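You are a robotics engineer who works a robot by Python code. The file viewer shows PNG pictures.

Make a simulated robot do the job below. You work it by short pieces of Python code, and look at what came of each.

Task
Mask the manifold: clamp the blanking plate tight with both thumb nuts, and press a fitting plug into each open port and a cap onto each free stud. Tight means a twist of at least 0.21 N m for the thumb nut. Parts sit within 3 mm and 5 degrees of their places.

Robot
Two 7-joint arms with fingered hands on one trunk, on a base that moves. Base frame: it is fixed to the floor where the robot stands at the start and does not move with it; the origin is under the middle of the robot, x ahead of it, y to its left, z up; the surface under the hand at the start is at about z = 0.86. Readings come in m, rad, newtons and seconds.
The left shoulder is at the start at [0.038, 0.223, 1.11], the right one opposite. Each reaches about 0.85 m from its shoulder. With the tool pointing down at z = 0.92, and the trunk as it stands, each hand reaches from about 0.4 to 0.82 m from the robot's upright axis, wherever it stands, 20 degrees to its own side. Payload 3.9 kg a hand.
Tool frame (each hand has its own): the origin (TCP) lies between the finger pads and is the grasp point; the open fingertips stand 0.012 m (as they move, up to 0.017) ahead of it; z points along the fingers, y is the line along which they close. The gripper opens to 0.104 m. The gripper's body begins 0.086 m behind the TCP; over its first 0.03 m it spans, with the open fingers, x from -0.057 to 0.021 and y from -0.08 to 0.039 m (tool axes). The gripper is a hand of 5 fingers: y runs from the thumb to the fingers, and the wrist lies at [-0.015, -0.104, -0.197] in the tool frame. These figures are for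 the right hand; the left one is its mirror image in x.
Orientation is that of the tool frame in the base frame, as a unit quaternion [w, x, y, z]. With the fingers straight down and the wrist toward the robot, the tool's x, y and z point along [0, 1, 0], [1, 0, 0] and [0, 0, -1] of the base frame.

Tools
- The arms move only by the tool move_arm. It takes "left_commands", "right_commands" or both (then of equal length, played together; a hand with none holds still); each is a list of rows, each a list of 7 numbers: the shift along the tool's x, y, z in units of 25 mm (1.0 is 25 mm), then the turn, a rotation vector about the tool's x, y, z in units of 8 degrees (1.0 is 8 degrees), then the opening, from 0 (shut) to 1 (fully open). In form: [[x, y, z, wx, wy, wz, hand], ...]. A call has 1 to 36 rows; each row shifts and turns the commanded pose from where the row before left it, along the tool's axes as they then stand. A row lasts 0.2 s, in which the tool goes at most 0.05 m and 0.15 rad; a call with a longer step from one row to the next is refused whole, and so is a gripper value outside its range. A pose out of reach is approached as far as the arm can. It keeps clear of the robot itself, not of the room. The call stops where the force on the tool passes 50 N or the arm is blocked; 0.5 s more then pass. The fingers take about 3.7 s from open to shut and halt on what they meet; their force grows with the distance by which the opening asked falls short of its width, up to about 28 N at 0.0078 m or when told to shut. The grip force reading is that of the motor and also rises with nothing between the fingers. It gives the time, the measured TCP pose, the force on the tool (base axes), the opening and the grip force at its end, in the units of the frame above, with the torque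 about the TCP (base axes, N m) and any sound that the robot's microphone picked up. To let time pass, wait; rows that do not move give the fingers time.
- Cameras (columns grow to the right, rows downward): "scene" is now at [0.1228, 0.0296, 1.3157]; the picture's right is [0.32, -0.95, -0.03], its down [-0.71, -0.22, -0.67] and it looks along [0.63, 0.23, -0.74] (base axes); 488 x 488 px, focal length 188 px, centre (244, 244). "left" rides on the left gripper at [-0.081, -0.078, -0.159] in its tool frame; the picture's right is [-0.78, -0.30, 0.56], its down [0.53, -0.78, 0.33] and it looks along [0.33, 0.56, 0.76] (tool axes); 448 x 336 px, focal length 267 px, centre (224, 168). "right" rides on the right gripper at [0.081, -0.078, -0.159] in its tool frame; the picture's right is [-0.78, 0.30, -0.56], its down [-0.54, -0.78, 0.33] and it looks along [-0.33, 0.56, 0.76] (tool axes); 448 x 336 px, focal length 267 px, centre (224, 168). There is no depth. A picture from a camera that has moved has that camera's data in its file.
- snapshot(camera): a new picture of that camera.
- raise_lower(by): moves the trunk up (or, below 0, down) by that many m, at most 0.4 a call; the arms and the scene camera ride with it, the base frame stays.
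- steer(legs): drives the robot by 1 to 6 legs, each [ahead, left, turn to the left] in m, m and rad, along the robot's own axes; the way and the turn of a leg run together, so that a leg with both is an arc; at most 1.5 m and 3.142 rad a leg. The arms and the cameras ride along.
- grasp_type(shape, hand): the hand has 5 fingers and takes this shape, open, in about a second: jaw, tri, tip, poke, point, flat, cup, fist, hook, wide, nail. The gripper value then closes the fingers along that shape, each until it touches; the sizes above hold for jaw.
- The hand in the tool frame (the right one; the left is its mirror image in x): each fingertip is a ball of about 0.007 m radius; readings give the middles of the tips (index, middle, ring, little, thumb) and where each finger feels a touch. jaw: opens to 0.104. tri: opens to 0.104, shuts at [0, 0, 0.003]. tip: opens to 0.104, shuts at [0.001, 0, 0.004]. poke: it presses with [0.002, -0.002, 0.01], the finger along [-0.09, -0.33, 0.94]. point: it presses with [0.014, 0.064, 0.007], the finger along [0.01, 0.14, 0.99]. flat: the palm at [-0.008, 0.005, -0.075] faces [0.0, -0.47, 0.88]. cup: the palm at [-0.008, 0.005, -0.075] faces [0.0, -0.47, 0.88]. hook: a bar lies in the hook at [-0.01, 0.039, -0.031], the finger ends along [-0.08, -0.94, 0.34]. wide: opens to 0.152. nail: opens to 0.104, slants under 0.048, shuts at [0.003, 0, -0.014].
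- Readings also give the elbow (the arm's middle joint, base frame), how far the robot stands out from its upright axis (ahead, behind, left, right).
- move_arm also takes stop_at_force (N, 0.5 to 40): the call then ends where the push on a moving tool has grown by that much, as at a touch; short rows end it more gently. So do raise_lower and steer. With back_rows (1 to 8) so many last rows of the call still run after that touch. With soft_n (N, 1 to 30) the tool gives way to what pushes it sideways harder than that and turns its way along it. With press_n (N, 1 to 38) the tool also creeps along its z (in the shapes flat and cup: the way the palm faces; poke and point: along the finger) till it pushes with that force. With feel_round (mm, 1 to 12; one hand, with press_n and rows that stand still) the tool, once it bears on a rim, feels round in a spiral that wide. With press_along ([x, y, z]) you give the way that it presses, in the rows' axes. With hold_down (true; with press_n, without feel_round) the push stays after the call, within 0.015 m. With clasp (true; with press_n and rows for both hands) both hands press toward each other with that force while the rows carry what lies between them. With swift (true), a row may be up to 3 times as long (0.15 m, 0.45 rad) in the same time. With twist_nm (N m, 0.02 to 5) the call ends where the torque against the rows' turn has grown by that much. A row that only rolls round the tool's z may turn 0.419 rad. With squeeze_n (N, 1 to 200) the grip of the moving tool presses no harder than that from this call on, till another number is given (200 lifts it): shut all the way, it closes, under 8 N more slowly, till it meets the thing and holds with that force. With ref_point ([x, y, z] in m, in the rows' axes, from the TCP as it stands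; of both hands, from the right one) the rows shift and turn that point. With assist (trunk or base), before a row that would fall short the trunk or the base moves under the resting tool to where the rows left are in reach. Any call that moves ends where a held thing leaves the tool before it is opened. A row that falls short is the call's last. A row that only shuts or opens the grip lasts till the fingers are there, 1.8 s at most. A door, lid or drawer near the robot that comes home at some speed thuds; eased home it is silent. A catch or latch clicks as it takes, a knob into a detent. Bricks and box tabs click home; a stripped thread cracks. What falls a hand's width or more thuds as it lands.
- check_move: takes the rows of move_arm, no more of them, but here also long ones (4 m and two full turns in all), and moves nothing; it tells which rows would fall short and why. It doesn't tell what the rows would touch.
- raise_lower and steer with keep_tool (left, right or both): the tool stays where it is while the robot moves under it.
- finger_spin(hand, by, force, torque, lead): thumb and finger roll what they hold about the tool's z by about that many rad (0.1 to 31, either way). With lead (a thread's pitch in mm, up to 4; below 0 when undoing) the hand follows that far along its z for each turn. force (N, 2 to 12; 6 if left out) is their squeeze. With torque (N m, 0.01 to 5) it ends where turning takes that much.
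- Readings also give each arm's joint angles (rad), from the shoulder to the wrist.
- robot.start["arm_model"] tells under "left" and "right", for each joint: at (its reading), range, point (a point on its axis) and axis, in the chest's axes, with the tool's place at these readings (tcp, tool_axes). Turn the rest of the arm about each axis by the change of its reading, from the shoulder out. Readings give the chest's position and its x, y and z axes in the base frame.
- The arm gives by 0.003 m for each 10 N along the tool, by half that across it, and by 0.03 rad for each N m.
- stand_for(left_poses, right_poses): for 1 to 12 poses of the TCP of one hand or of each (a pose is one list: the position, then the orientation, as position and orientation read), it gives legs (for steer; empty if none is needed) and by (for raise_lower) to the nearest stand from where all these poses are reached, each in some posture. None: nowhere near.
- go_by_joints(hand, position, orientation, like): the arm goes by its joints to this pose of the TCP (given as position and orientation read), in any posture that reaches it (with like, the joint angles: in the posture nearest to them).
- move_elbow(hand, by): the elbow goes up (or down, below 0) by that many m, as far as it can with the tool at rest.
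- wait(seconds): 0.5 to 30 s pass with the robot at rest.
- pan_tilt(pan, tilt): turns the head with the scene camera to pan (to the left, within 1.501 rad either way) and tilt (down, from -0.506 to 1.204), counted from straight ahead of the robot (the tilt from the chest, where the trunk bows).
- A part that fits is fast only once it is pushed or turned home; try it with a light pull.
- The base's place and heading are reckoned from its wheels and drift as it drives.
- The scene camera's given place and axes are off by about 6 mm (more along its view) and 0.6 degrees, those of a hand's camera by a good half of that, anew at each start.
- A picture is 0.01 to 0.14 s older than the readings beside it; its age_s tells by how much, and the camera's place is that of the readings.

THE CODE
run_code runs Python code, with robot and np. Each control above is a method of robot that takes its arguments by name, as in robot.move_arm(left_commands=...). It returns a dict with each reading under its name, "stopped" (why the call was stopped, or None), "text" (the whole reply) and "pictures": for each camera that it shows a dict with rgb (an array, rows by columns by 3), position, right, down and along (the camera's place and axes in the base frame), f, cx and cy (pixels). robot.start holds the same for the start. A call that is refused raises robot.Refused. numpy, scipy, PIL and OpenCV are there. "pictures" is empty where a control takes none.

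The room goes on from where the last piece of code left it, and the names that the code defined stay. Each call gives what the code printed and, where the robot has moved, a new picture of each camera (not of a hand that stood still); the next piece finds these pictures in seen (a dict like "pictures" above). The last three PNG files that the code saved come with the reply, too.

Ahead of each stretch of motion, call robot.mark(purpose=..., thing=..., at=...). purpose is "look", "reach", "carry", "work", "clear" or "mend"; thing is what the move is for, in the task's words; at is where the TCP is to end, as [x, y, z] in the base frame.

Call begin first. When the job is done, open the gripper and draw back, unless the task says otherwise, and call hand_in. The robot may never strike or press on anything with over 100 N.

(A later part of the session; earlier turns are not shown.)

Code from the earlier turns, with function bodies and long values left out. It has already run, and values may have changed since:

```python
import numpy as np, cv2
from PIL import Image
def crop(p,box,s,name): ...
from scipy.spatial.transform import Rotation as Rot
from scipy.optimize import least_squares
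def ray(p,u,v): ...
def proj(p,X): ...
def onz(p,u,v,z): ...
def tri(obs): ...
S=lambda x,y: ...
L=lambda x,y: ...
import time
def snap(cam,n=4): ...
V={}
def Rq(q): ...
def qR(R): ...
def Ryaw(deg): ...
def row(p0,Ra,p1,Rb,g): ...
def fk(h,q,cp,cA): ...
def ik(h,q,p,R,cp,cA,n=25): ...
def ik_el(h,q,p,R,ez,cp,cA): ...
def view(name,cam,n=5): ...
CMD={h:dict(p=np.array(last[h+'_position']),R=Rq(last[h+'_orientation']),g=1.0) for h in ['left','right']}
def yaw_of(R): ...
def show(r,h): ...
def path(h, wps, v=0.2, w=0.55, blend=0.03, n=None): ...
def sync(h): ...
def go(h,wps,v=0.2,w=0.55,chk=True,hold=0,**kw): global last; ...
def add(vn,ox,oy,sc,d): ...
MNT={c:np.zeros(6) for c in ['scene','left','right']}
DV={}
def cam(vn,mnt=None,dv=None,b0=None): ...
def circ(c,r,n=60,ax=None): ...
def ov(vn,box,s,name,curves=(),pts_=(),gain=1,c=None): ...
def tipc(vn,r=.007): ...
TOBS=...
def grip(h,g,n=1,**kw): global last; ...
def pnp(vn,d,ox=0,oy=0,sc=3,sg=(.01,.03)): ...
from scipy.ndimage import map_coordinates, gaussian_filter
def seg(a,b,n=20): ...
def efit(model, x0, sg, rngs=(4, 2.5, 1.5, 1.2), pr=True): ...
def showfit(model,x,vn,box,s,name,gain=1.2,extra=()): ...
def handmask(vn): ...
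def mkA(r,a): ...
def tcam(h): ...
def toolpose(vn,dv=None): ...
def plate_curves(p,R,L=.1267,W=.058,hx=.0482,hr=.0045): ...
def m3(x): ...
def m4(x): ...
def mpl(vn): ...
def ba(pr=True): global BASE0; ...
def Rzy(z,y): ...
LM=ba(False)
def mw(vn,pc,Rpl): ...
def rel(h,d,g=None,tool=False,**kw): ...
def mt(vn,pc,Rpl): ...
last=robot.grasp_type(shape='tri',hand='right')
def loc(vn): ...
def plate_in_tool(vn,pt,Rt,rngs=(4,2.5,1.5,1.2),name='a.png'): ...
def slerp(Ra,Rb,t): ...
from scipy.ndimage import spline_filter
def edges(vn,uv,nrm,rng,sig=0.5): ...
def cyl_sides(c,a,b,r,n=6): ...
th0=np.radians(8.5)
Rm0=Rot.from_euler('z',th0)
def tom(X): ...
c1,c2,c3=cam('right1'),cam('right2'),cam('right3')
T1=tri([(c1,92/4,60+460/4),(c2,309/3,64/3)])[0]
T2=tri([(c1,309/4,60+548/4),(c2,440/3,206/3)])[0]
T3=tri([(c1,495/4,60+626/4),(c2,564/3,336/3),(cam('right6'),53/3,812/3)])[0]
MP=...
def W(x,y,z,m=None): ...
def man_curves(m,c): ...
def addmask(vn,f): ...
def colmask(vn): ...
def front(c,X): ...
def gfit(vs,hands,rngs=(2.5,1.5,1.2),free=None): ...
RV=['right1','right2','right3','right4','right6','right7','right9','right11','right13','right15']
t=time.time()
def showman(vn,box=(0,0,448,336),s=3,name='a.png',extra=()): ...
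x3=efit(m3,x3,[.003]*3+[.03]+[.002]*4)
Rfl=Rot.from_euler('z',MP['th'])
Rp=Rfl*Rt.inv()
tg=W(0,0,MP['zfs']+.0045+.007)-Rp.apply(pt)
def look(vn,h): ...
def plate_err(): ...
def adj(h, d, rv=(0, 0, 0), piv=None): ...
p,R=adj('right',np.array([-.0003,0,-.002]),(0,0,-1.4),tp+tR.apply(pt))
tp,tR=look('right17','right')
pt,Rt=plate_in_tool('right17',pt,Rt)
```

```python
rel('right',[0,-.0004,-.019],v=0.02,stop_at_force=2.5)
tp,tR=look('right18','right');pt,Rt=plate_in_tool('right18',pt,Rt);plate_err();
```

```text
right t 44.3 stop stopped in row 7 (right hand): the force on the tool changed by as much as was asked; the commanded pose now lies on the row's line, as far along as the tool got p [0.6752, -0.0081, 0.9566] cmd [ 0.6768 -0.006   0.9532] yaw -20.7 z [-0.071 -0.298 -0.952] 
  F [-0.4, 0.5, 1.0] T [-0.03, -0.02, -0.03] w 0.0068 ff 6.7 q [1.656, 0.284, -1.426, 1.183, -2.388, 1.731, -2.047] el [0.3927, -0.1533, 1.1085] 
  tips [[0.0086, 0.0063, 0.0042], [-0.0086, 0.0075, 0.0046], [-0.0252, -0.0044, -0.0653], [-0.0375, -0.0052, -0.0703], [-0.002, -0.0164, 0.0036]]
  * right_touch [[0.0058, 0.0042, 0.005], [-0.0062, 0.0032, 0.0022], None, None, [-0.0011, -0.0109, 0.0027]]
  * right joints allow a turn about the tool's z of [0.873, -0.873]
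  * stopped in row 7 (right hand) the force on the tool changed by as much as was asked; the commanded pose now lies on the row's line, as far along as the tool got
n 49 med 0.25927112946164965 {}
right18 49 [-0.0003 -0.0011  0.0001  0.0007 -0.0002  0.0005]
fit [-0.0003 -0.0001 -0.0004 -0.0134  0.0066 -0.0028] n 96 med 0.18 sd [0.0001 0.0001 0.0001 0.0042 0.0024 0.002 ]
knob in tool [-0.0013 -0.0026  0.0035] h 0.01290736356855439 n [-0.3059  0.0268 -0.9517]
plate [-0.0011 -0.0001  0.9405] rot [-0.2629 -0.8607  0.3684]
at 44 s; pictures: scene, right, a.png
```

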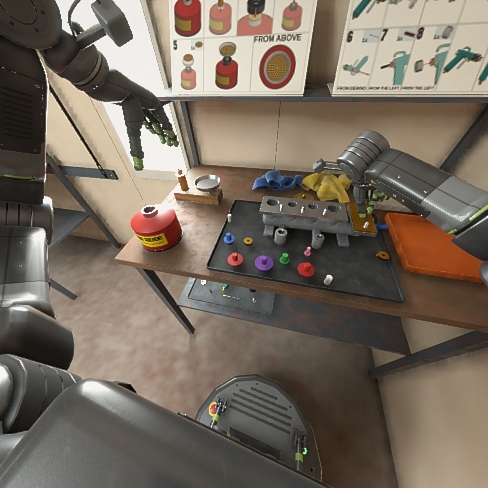

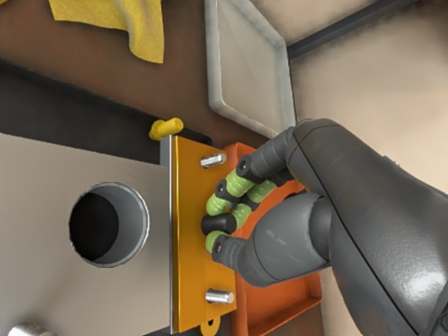

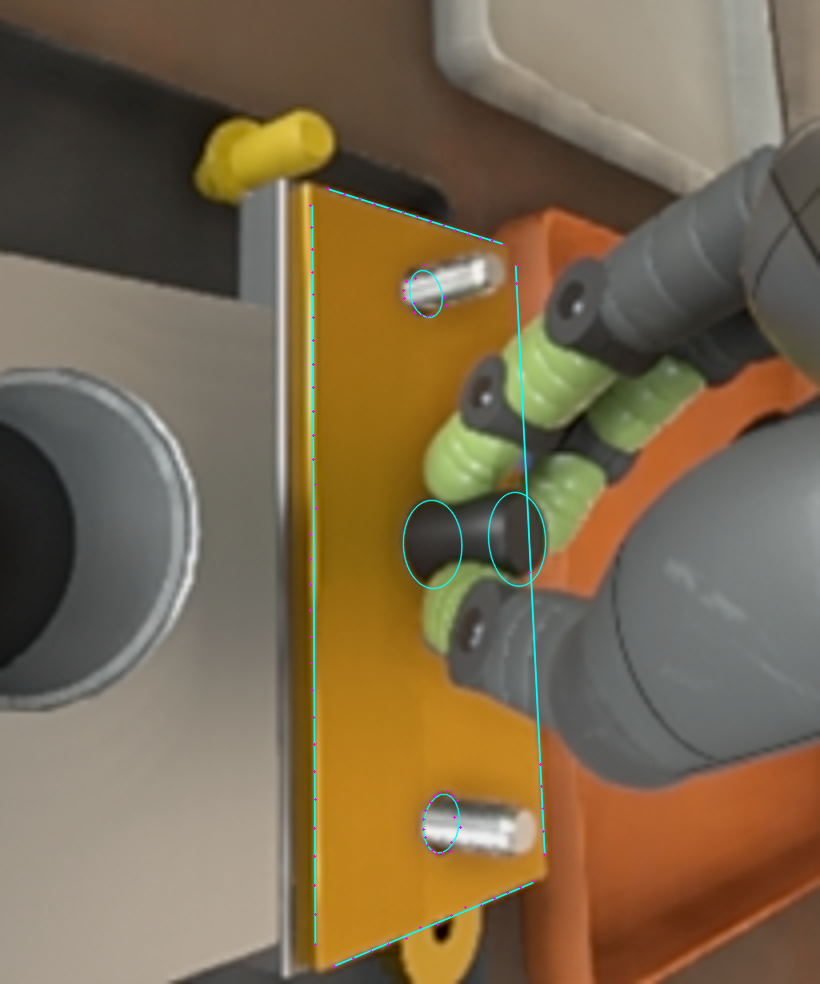

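```python
def resync(h,vn):
    p,R=toolpose(vn);CMD[h]['p']=.5*(p+np.array(last[h+'_position']));CMD[h]['R']=R
resync('right','right18')
robot.mark(purpose="clear",thing="blanking plate",at=[0.645,-0.05,1.0])
grip('right',0.26)
go('right',[(CMD['right']['p']+[0,0.002,.032],None,0.3),([0.645,-0.05,1.0],Ryaw(-8),0.45)],v=0.1)
view('right19','right')
robot.mark(purpose="reach",thing="thumb nut",at=[0.598,-0.085,0.88])
last=robot.grasp_type(shape='tip',hand='right');CMD['right']['g']=1.0
go('right',[([0.605,-0.083,0.975],Ryaw(5),0.7),([0.598,-0.085,0.915],Ryaw(8),0.43)],v=0.08,hold=2)
tp,tR=look('right20','right');showman('right20',name='b.png');showman('right19',name='a.png');
```

```text
right t 45.9 stop None p [0.677, -0.0071, 0.9555] cmd [ 0.6758 -0.0067  0.9565] yaw -20.7 z [-0.071 -0.298 -0.952] 
  F [0.0, -0.6, -0.3] T [-0.01, 0.01, -0.03] w 0.0273 ff 0.0 q [1.656, 0.284, -1.426, 1.189, -2.388, 1.735, -2.044] el [0.3917, -0.1581, 1.1069] 
  tips [[0.0085, 0.0197, 0.0043], [-0.0084, 0.0217, 0.004], [-0.026, -0.0064, -0.0579], [-0.0371, -0.0079, -0.0621], [-0.0004, -0.0211, 0.0019]]
  * left_mean force [0.0, -0.14, -0.06]
  * right_mean force [-0.33, 0.09, 0.2]
  * right joints allow a turn about the tool's z of [0.873, -0.873]
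right t 47.8 stop None p [0.6457, -0.0511, 0.9984] cmd [ 0.645 -0.05   1.   ] yaw -7.9 z [ 0.001 -0.007 -1.   ] 
  F [0.0, 0.5, 0.3] T [0.0, -0.03, 0.01] w 0.045 ff 0.1 q [1.623, 0.649, -1.227, 1.55, -2.176, 1.546, -2.155] el [0.3482, -0.2697, 1.1045] 
  tips [[0.0092, 0.0298, 0.0039], [-0.0083, 0.0301, 0.0039], [-0.0254, -0.007, -0.0545], [-0.0371, -0.0079, -0.0621], [-0.0004, -0.0311, 0.0032]]
  * right joints allow a turn about the tool's z of [1.745, -0.698]
right t 51.9 stop None p [0.599, -0.0842, 0.9135] cmd [ 0.598 -0.085  0.915] yaw 8.0 z [ 0.    -0.003 -1.   ] 
  F [0.6, -0.7, 0.7] T [0.01, -0.02, 0.01] w 0.0429 ff 0.0 q [1.421, 0.904, -1.23, 1.789, -2.14, 1.271, -2.358] el [0.2901, -0.3371, 1.0619] 
  tips [[0.0, 0.0281, 0.0037], [-0.0079, -0.0037, -0.0468], [-0.025, -0.0074, -0.0566], [-0.0368, -0.008, -0.0613], [-0.0003, -0.0297, 0.0033]]
  * left_mean force [-0.14, -0.18, -0.07]
  * right_mean force [-0.13, 0.02, -0.37]
  * right joints allow a turn about the tool's z of [2.793, -0.349]
n 15 med 0.2036961845524985 {}
right20 15 [ 0.0001  0.0001  0.0003 -0.0001  0.     -0.0002]
at 52 s; pictures: scene, right, b.png, a.png
```

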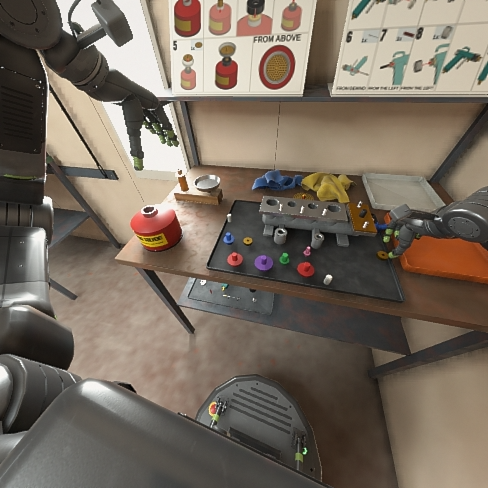

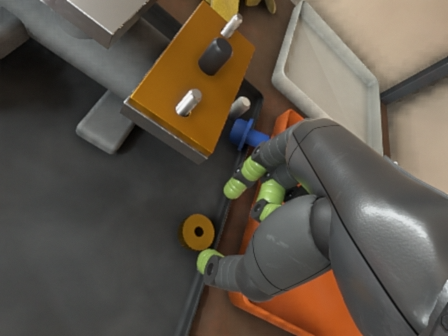

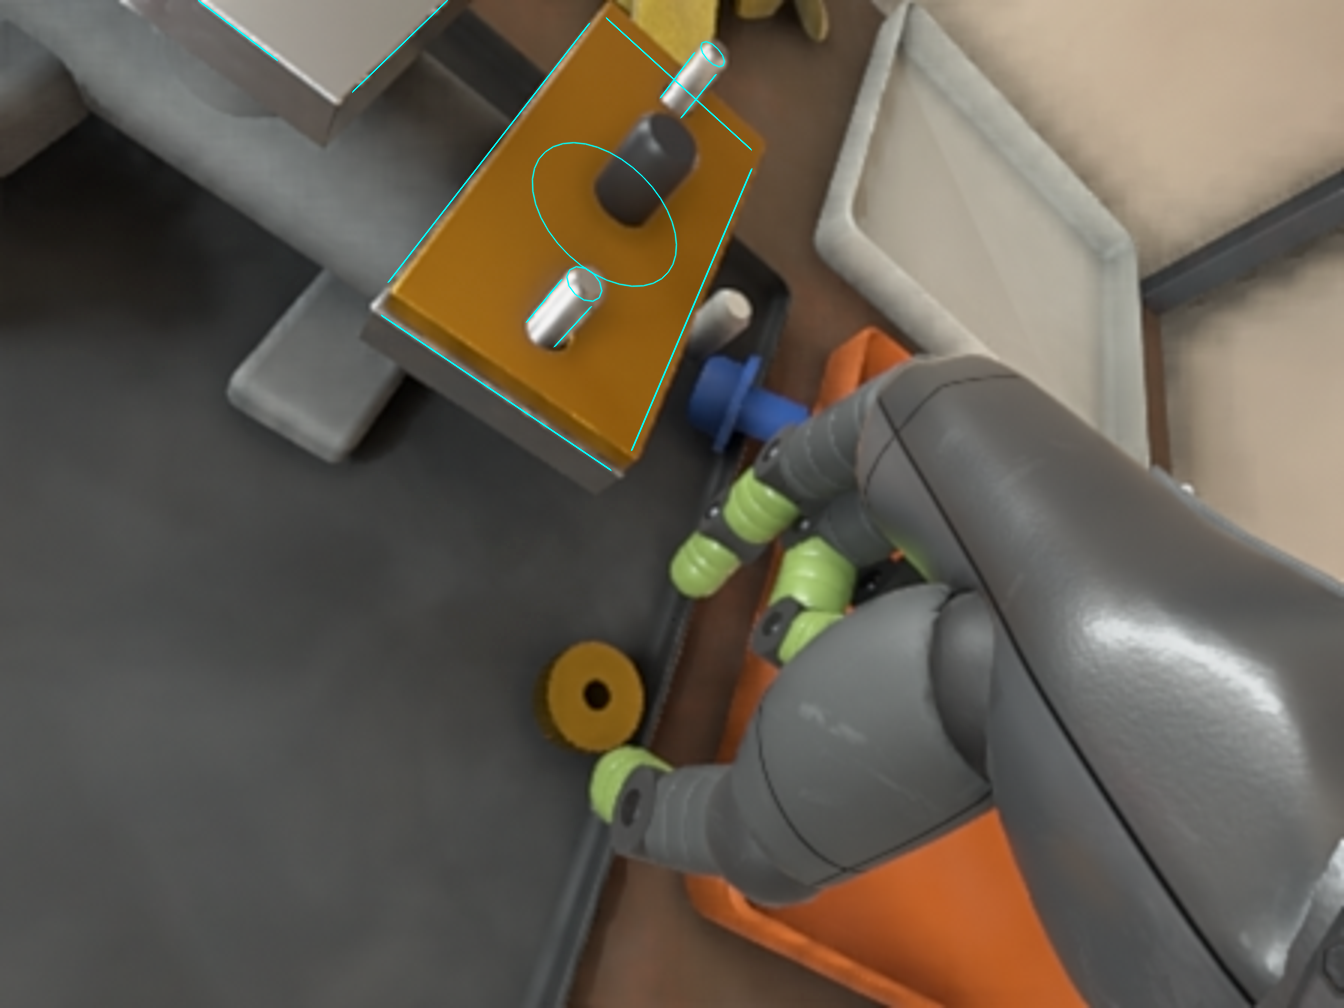

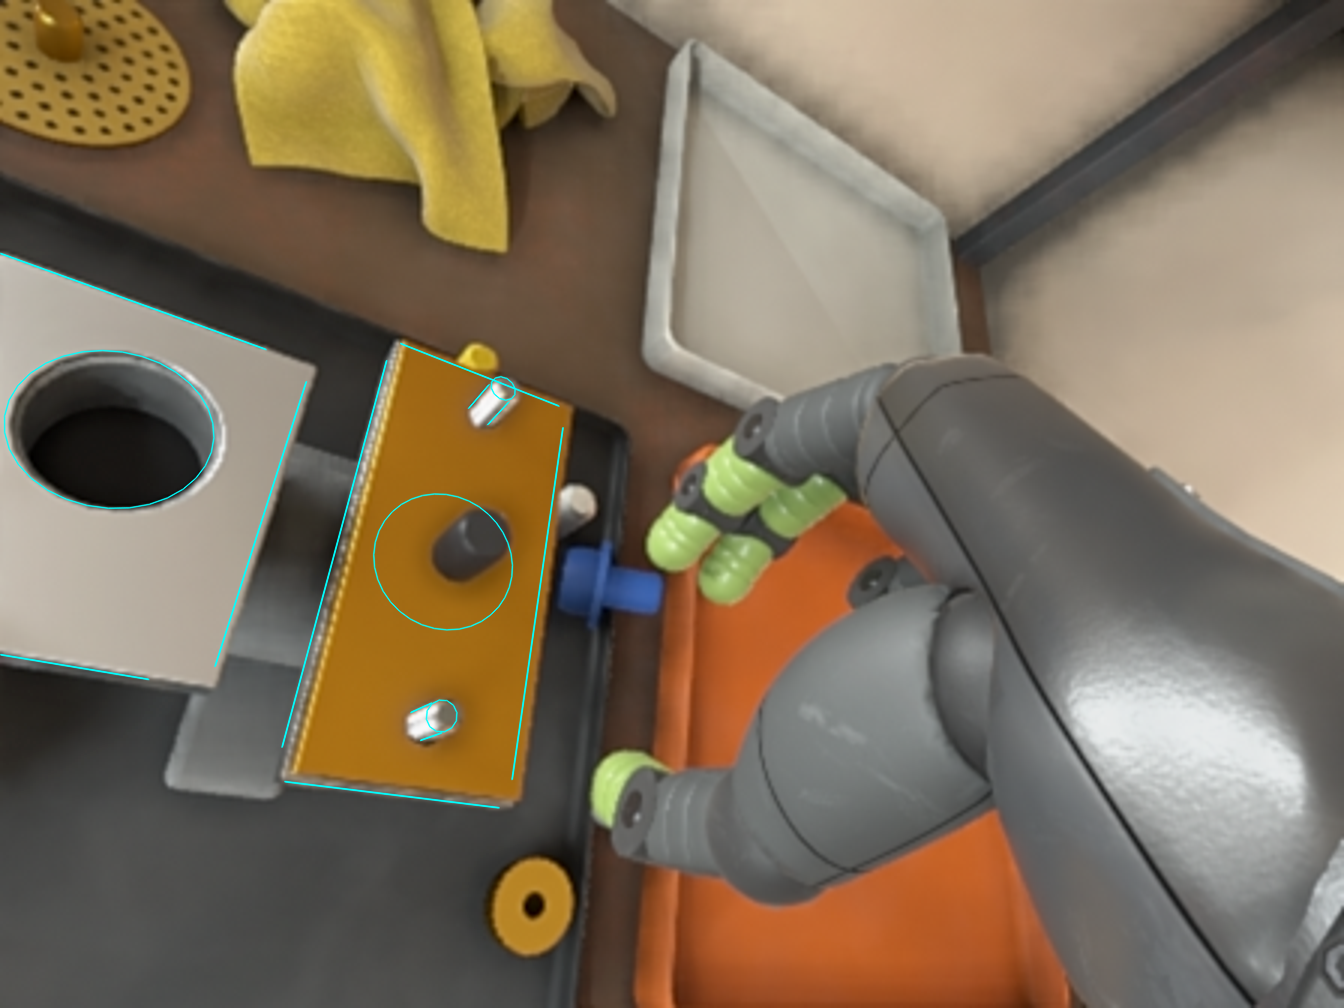

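```python
gfit(['right19'],[],rngs=(3,1.5,1.2),free=[])
def mP(x): return [(vn,cam(vn),X,None) for vn in ['right19','right20'] for X in plate_curves(x[:3],Rot.from_euler('z',x[3]),*x3[4:])[:4]+cyl_sides(cam(vn),x[:3],x[:3]+[0,0,.02],.008)]
xP=efit(mP,[*W(0,0,.9395),MP['th']],[.002]*3+[.02])
def mN(x): return [(vn,cam(vn),X,None) for vn in ['right19','right20','right10','right15','right6'] for X in [circ(x[:3],x[3],36),circ(x[:3],x[4],16)]]
xN=efit(mN,[.598,-.0848,.8798,.015,.004],[.002]*5,rngs=(2,1.5,1))
Image.fromarray(np.hstack([showfit(mN,xN,'right20',(170,205,225,260),12,None,1.5,extra=[circ(xN[:3]-[0,0,.008],xN[3])]),showfit(mN,xN,'right19',(150,275,205,330),12,None,1.5)])).save('a.png')
Image.fromarray(np.hstack([ov('right20',(170,205,225,260),12,None,gain=1.7),ov('scene1',(237,230,259,252),30,None,gain=1.4)])).save('b.png')
print(toolpose('right20')[0])
```

```text
n 59 med 0.21129501930638672 {}
right19 59 [-0.0009 -0.0001 -0.0003  0.0001 -0.0009  0.0001]
fit [ 0.6734 -0.0067  0.9402  0.1601] n 197 med 0.19 sd [0.0001 0.     0.0001 0.0008]
fit [ 0.5962 -0.086   0.8779  0.0146  0.0039] n 220 med 0.25 sd [0.     0.0001 0.0001 0.     0.    ]
[ 0.5976 -0.0855  0.9148]
at 52 s; pictures: a.png, b.png
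```

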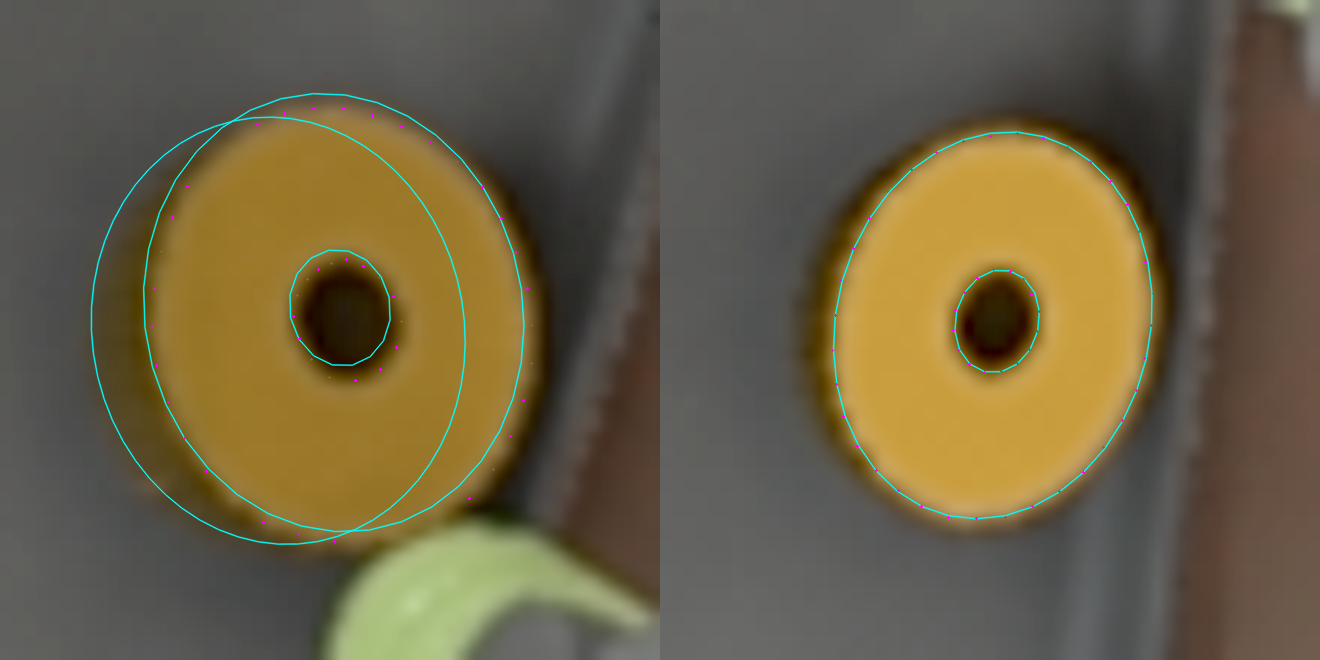

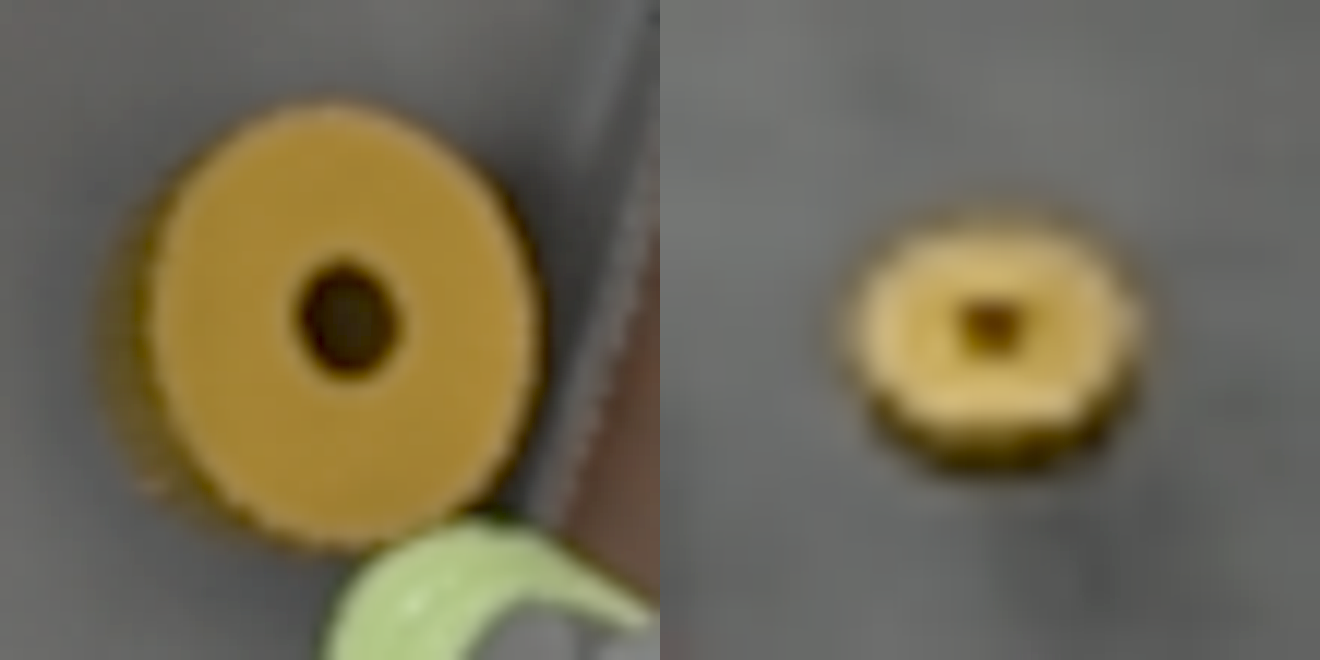

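```python
CMD['right']['p']=.5*(CMD['right']['p']+toolpose('right20')[0])
robot.mark(purpose="reach",thing="thumb nut",at=[0.5962,-0.0868,0.878])
go('right',[([0.5962,-0.0868,0.878],Ryaw(8),0.43)],v=0.05)
def tv(vn,h):
    view(vn,h);handmask(vn);return toolpose(vn)
def nut_in_tool(vn,x0=(0,0,0,0,0),name='a.png',rngs=(3,2,1.2)):
    h=V[vn]['cam'];c=tcam(h);V[vn].pop('mask',None);im=V[vn]['f32']
    V[vn]['mask']=cv2.dilate(((im[...,1]>im[...,2]*1.25)&(im[...,1]>im[...,0]*1.03)).astype(np.uint8),np.ones((5,5),np.uint8))
    m=lambda x:[(vn,c,X,None) for X in [circ(x[:3],.0146,48,ax=[x[3],x[4],1]),circ(x[:3],.0039,20,ax=[x[3],x[4],1])]]
    x=efit(m,x0,[.003]*3+[.06]*2,rngs=rngs);showfit(m,x,vn,(184,180,264,260),10,name,1.4);return x
tp,tR=tv('right21','right');xn=nut_in_tool('right21');print(tp)
```

```text
right t 53.5 stop None p [0.5979, -0.0854, 0.8776] cmd [ 0.5962 -0.0868  0.878 ] yaw 8.0 z [ 0.    -0.003 -1.   ] 
  F [-1.0, 0.5, -0.1] T [0.0, 0.0, -0.02] w 0.0445 ff 0.0 q [1.354, 0.909, -1.257, 1.789, -2.201, 1.204, -2.332] el [0.29, -0.3364, 1.0485] 
  tips [[0.0001, 0.0294, 0.004], [-0.0083, -0.004, -0.047], [-0.025, -0.0074, -0.0566], [-0.0368, -0.008, -0.0613], [-0.0003, -0.0297, 0.0033]]
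  * right joints allow a turn about the tool's z of [3.142, -0.349]
fit [-0.0013 -0.0002  0.0012  0.0064 -0.0114] n 68 med 0.16 sd [0.0003 0.0003 0.0006 0.0098 0.0096]
[ 0.5972 -0.0872  0.8782]
at 53 s; pictures: scene, right, a.png
```

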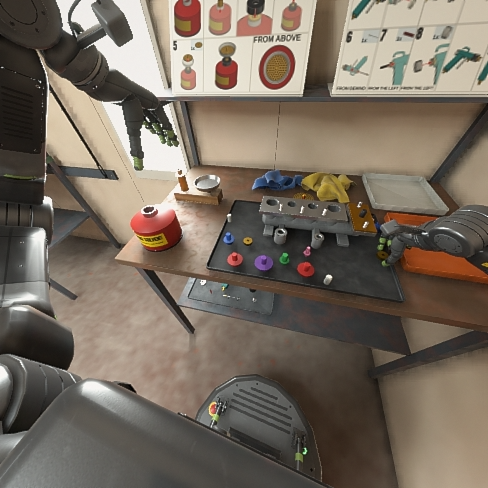

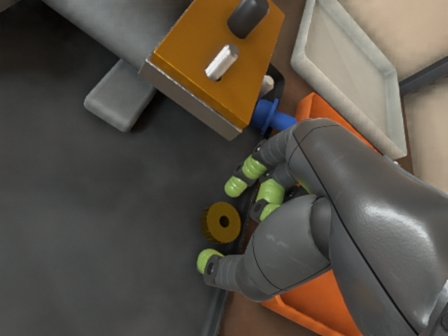

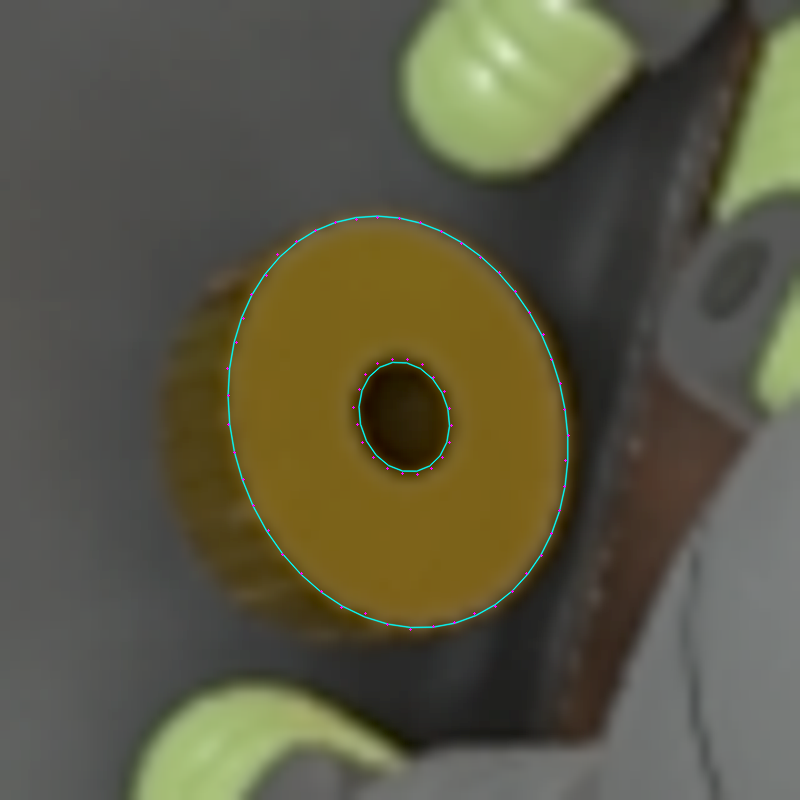

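```python
def pinch(h,d,sq,n=3):
    # small last shift (tool axes), then shut
    global last
    g=CMD[h]['g'];rows=[list(np.array(d)/.025)+[0,0,0,g]]*(1 if np.linalg.norm(d)>0 else 0)+[[0]*7]*n
    last=robot.move_arm(**{h+'_commands':rows},squeeze_n=sq);CMD[h]['p']=CMD[h]['p']+CMD[h]['R'].apply(d);CMD[h]['g']=0;show(last,h)
pinch('right',[-.0008,0,.0009],5)
tp,tR=tv('right22','right');xn=nut_in_tool('right22',xn)
```

```text
right t 55.7 stop None p [0.5957, -0.0882, 0.8774] cmd [ 0.5963 -0.0876  0.8771] yaw 8.0 z [ 0.    -0.003 -1.   ] 
  F [0.9, 0.4, 0.5] T [-0.03, -0.01, 0.0] w 0.0234 ff 5.2 q [1.351, 0.915, -1.257, 1.791, -2.203, 1.201, -2.334] el [0.2901, -0.34, 1.0477] 
  tips [[0.0002, 0.0189, 0.0042], [-0.0087, -0.0033, -0.0546], [-0.0251, -0.0067, -0.062], [-0.0363, -0.007, -0.0663], [-0.0005, -0.0193, 0.0024]]
  * left_mean force [0.07, -0.02, 0.01]
  * right_mean force [0.29, -0.18, 0.33]
  * right_touch [[0.0001, 0.0138, 0.0057], None, None, None, [0.001, -0.0143, 0.0027]]
  * right joints allow a turn about the tool's z of [3.142, -0.349]
fit [ 0.0009  0.0017 -0.0014  0.0261  0.0009] n 51 med 0.16 sd [0.0005 0.0005 0.001  0.0149 0.013 ]
at 56 s; pictures: scene, right, a.png
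```

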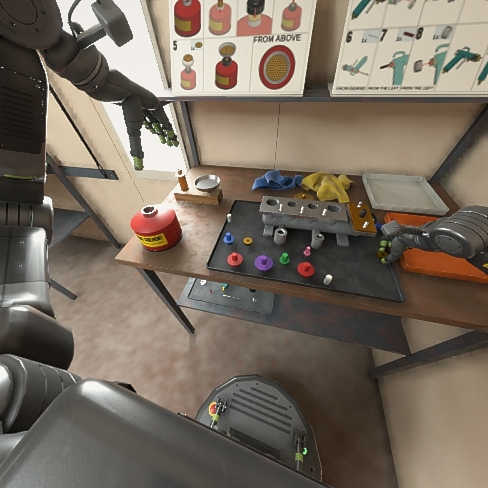

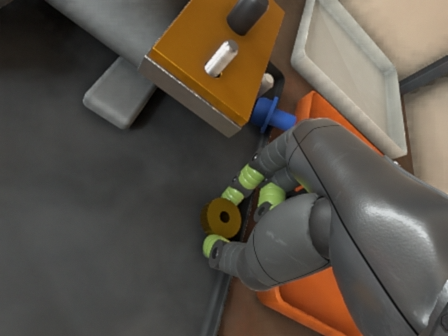

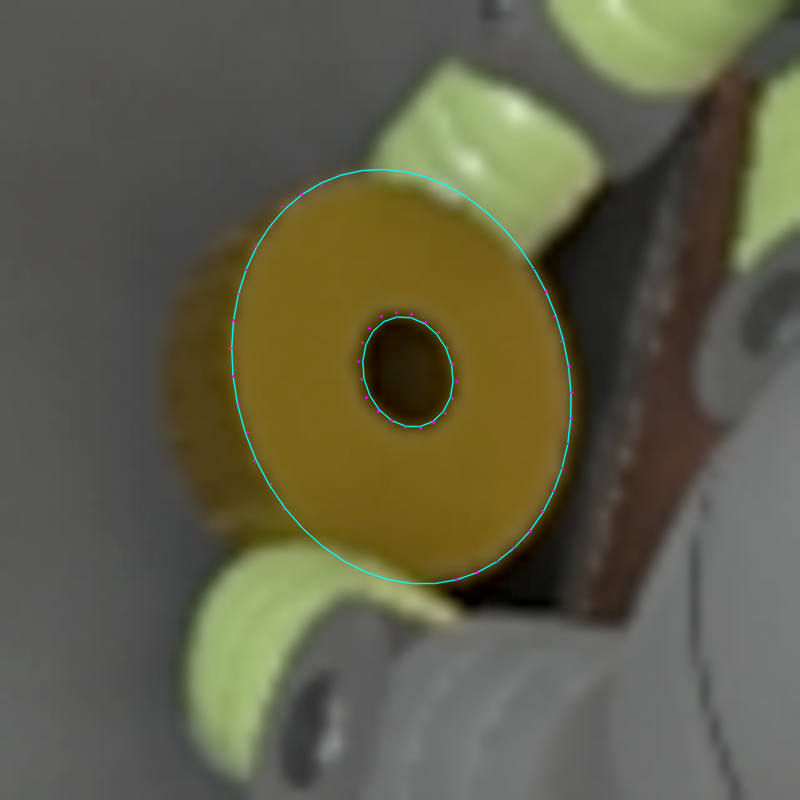

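```python
stB=W(MP['sx'],0,MP['zfs']);stF=W(-MP['sx'],0,MP['zfs']);print(stB,stF)
_mc=man_curves
def man_curves(m,c):
    C=_mc(m,c)
    pl=plate_curves(xP[:3],Rot.from_euler('z',xP[3]),*x3[4:])[:4]
    return C[4:8]+C[9:]
Rn=Ryaw(-28);tg=stB+[0,0,.0205]-Rn.apply([.0005,.002,-.0007])
robot.mark(purpose="carry",thing="thumb nut",at=list(tg-[0,0,.008]))
go('right',[([.597,-.088,.93],Ryaw(6),0),([.63,-.085,.985],Ryaw(-5),0),(tg+[-.004,-.008,.014],Rn,0),(tg,Rn,0)],v=0.1,w=0.45)
tp,tR=look('right23','right');showman('right23',name='b.png');xn=nut_in_tool('right23',xn)
print('nut',tp+tR.apply(xn[:3])-stB,tR.apply([xn[3],xn[4],1]))
```

```text
[0.7224 0.0007 0.9563] [ 0.6269 -0.0139  0.9563]
right t 59.2 stop None p [0.7211, 0.0009, 0.9757] cmd [0.7204 0.0012 0.9761] yaw -27.9 z [ 0.007 -0.003 -1.   ] 
  F [-0.2, 0.3, -0.8] T [-0.02, 0.03, 0.01] w 0.0229 ff 3.0 q [1.656, 0.281, -1.306, 1.025, -2.335, 1.56, -1.946] el [0.3942, -0.1528, 1.1106] 
  tips [[0.0002, 0.0189, 0.0042], [-0.0089, -0.003, -0.054], [-0.0249, -0.0067, -0.0613], [-0.0363, -0.007, -0.0663], [-0.0005, -0.0193, 0.0024]]
  * right_touch [[0.0015, 0.014, 0.0036], None, None, None, [0.0005, -0.0133, 0.0029]]
  * right joints allow a turn about the tool's z of [0.698, -0.873]
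n 29 med 0.30955539672153753 {}
right23 29 [-0.0005 -0.0011  0.0001  0.0007 -0.0003  0.0007]
fit [ 0.0009  0.002  -0.0006  0.0032  0.0107] n 48 med 0.27 sd [0.0006 0.0006 0.0011 0.0175 0.0164]
nut [0.0018 0.0022 0.0201] [ 0.0181 -0.0055 -0.9999]
at 59 s; pictures: scene, right, b.png, a.png
```

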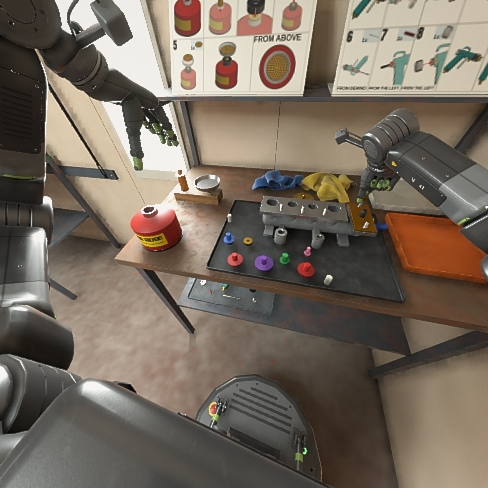

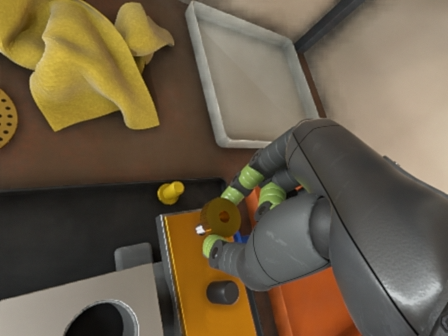

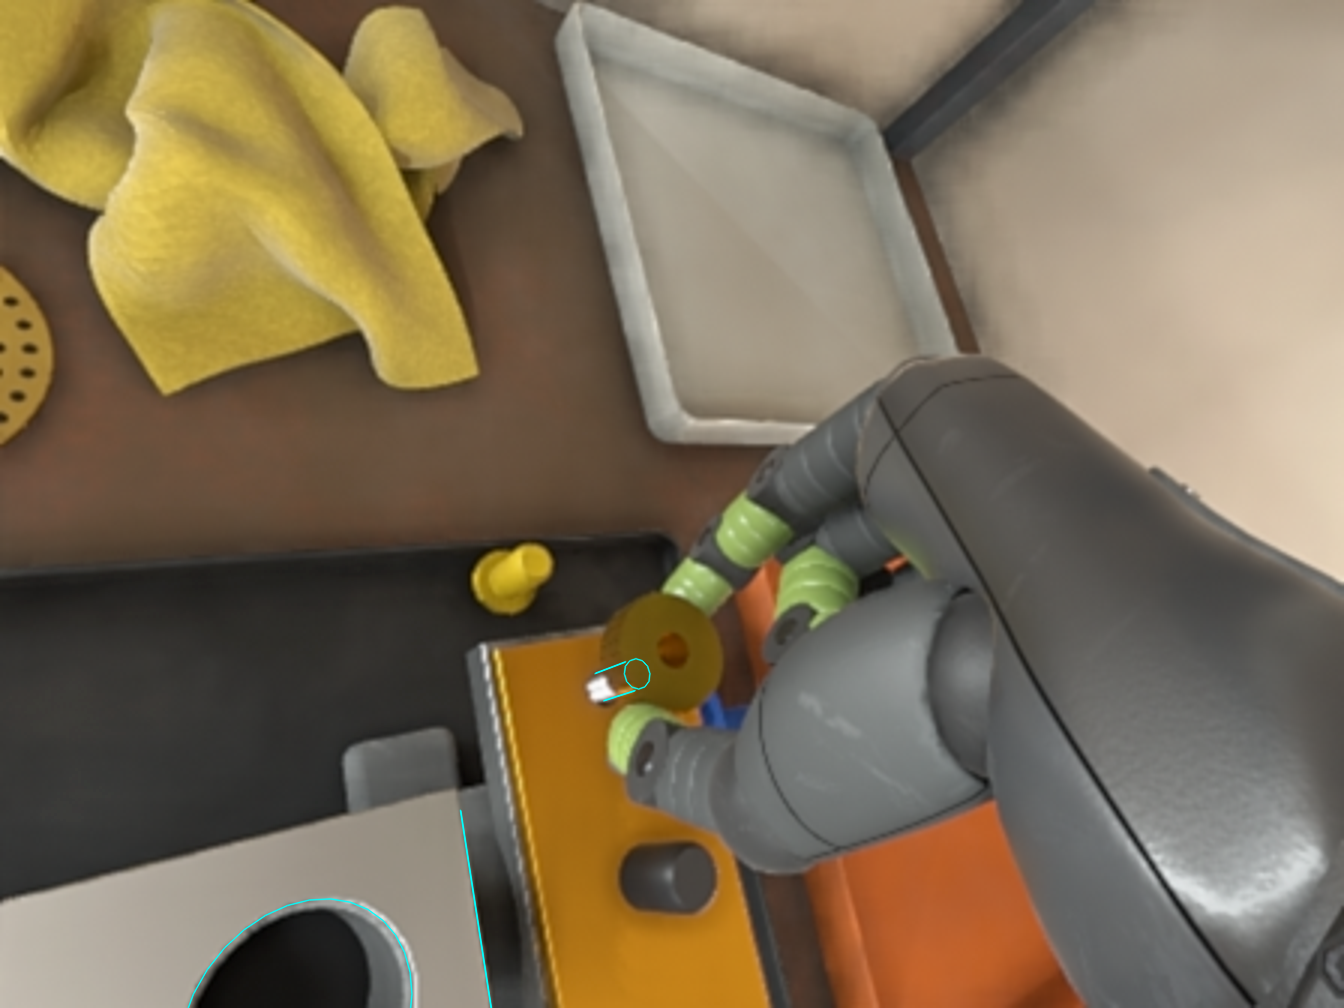

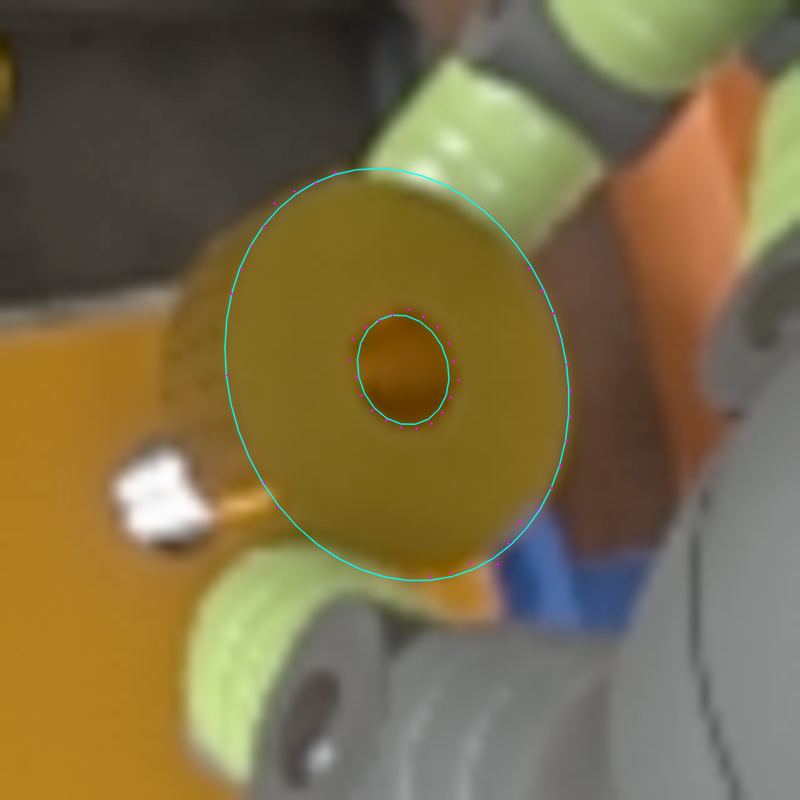

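```python
def pl_curves(c): return plate_curves(xP[:3],Rot.from_euler('z',xP[3]),*x3[4:])[:4]+cyl_sides(c,xP[:3],xP[:3]+[0,0,.02],.008)+_mc(MP,c)[2:3]
def reloc(vn,plate=True):
    handmask(vn)
    def m(x):
        c=cam(vn,dv=x);return [(vn,c,X,front(c,X)) for X in (pl_curves(c) if plate else [])+_mc(MP,c)[4:8]+_mc(MP,c)[9:17]]
    DV[vn]=efit(m,np.zeros(6),[.0005]*3+[.001]*3,rngs=(2.5,1.5,1.2));return m
m=reloc('right23');showfit(m,DV['right23'],'right23',(40,170,290,336),5,'a.png',extra=[circ([*stB[:2],xP[2]],.004),circ(stB,.004)])
tp,tR=toolpose('right23');xn[:3]=[.0007,.002,-.0008];print('nut',tp+tR.apply(xn[:3])-stB,tp)
```

```text
fit [-0.0004 -0.0011 -0.0001 -0.0003  0.0008  0.0016] n 89 med 0.23 sd [0.0002 0.0002 0.0002 0.0009 0.0009 0.0008]
nut [0.0014 0.0019 0.0206] [0.7217 0.0029 0.9761]
at 59 s; pictures: a.png
```

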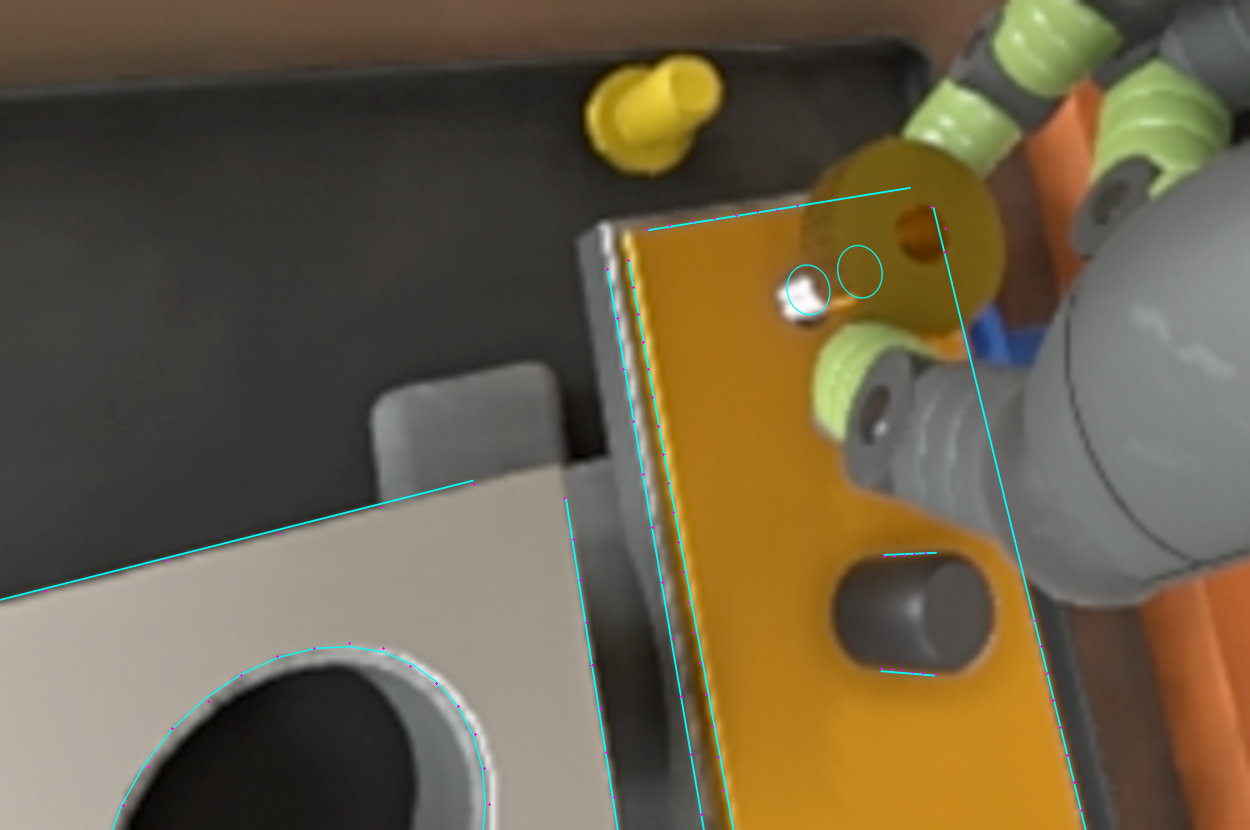

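```python
p=CMD['right']['p']+[-.0016,-.0018,-.003]
go('right',[(p,None,0),(p-[0,0,.014],None,0)],v=0.01,stop_at_force=1.8,squeeze_n=6)
view('right24','right');m=reloc('right24');tp,tR=toolpose('right24');xn=nut_in_tool('right24',xn);print('nut',tp+tR.apply(xn[:3])-stB,tR.apply([xn[3],xn[4],1]),tp)
```

```text
right t 61.2 stop stopped in row 8 (right hand): the force on the tool changed by as much as was asked; the commanded pose now lies on the row's line, as far along as the tool got p [0.7192, 0.0011, 0.9678] cmd [ 0.7188 -0.0006  0.9591] yaw -27.9 z [ 0.007 -0.003 -1.   ] 
  F [0.9, -1.2, -1.1] T [-0.01, -0.03, -0.03] w 0.0231 ff 3.4 q [1.644, 0.291, -1.312, 1.045, -2.339, 1.555, -1.932] el [0.3921, -0.159, 1.1062] 
  tips [[0.0002, 0.0189, 0.0042], [-0.0089, -0.003, -0.054], [-0.0249, -0.0067, -0.0613], [-0.0363, -0.007, -0.0663], [0.0, -0.0186, 0.0033]]
  * right_touch [[-0.0005, 0.014, 0.0043], None, None, None, [0.0005, -0.0129, 0.0029]]
  * right joints allow a turn about the tool's z of [0.698, -0.873]
  * stopped in row 8 (right hand) the force on the tool changed by as much as was asked; the commanded pose now lies on the row's line, as far along as the tool got
fit [ 0.0003 -0.001  -0.0011 -0.0004  0.0012  0.0007] n 83 med 0.26 sd [0.0002 0.0002 0.0002 0.0009 0.0009 0.0008]
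fit [ 0.0004  0.0028  0.0003 -0.0708 -0.0159] n 53 med 0.19 sd [0.0004 0.0004 0.0008 0.0159 0.0168]
nut [ 0.0006 -0.0005  0.0115] [-0.0404 -0.0595 -1.    ] [0.7204 0.0012 0.968 ]
at 61 s; pictures: scene, right, a.png
```

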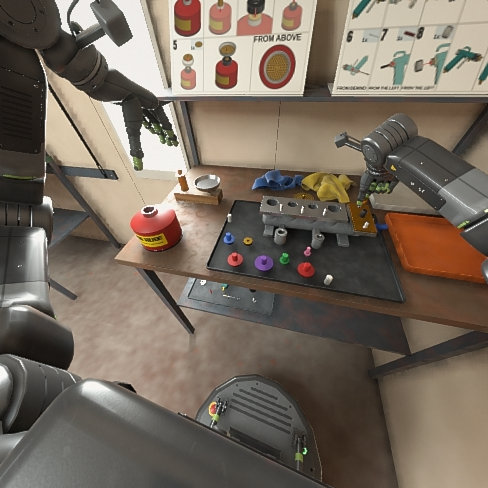

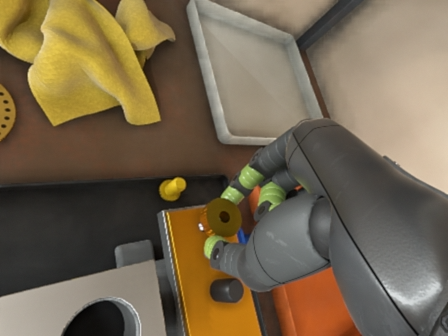

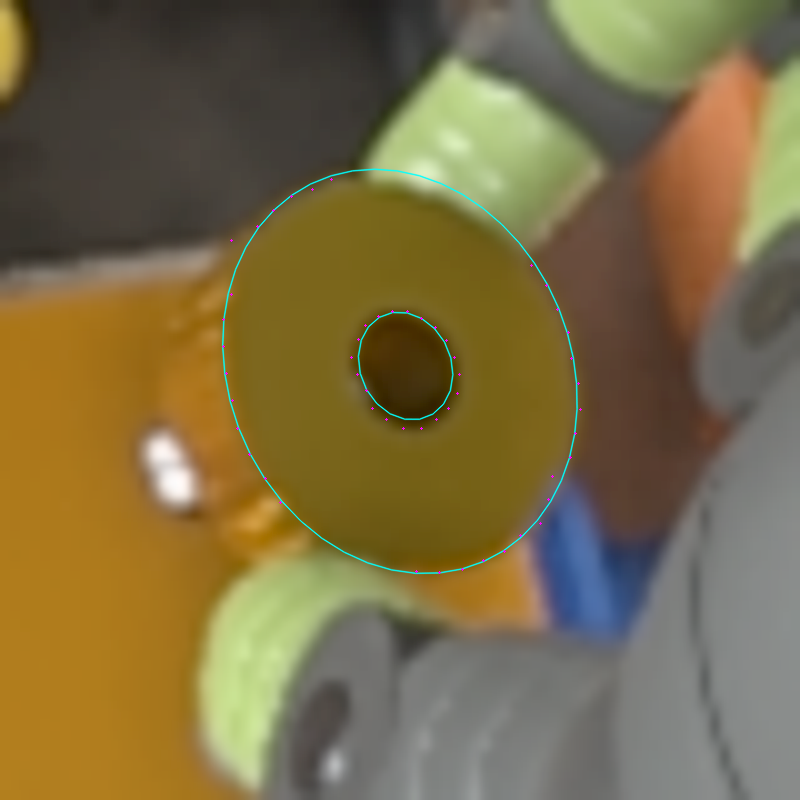

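```python
def rows_(h,rows,**kw):
    global last
    last=robot.move_arm(**{h+'_commands':rows},**kw);show(last,h);sync(h);CMD[h]['g']=rows[-1][6];return last
robot.mark(purpose="work",thing="thumb nut",at=[0.72,0.001,0.955])
rows_('right',[[-.0004/.025,0,0,0,0,0,0]]*2+[[0]*7]*3,press_n=1.5,squeeze_n=8)
view('right25','right');m=reloc('right25');tp,tR=toolpose('right25');xn=nut_in_tool('right25',xn);print('nut',tp+tR.apply(xn[:3])-stB,tR.apply([xn[3],xn[4],1]),tp)
view('scene25','scene');ov('scene25',(340,180,390,230),16,'b.png',gain=1.2);
```

```text
right t 62.5 stop None p [0.7186, -0.0001, 0.9661] cmd [0.7192 0.0011 0.9678] yaw -27.9 z [ 0.009 -0.004 -1.   ] 
  F [1.6, -1.5, 0.8] T [-0.01, -0.04, 0.01] w 0.0239 ff 3.6 q [1.641, 0.297, -1.314, 1.054, -2.34, 1.555, -1.927] el [0.3944, -0.1633, 1.105] 
  tips [[0.0002, 0.0189, 0.0042], [-0.0088, -0.0033, -0.0556], [-0.0253, -0.0064, -0.0618], [-0.0366, -0.0072, -0.0684], [0.0, -0.0186, 0.0033]]
  * left_mean force [0.19, 0.04, -0.21]
  * right_mean force [1.14, -1.15, -0.11]
  * right_touch [[0.0011, 0.015, 0.0042], None, None, None, [0.0003, -0.0126, 0.0024]]
  * right joints allow a turn about the tool's z of [0.698, -0.873]
fit [-0.0005 -0.0012 -0.0007  0.0003  0.0001  0.0014] n 79 med 0.24 sd [0.0002 0.0002 0.0002 0.0009 0.0009 0.0008]
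fit [ 0.0006  0.0029 -0.0005 -0.0438 -0.0098] n 52 med 0.31 sd [0.0005 0.0005 0.0009 0.0177 0.017 ]
nut [-0.0004 -0.0003  0.0111] [-0.0202 -0.0366 -1.0001] [0.7191 0.0013 0.9669]
at 62 s; pictures: scene, a.png, b.png
```

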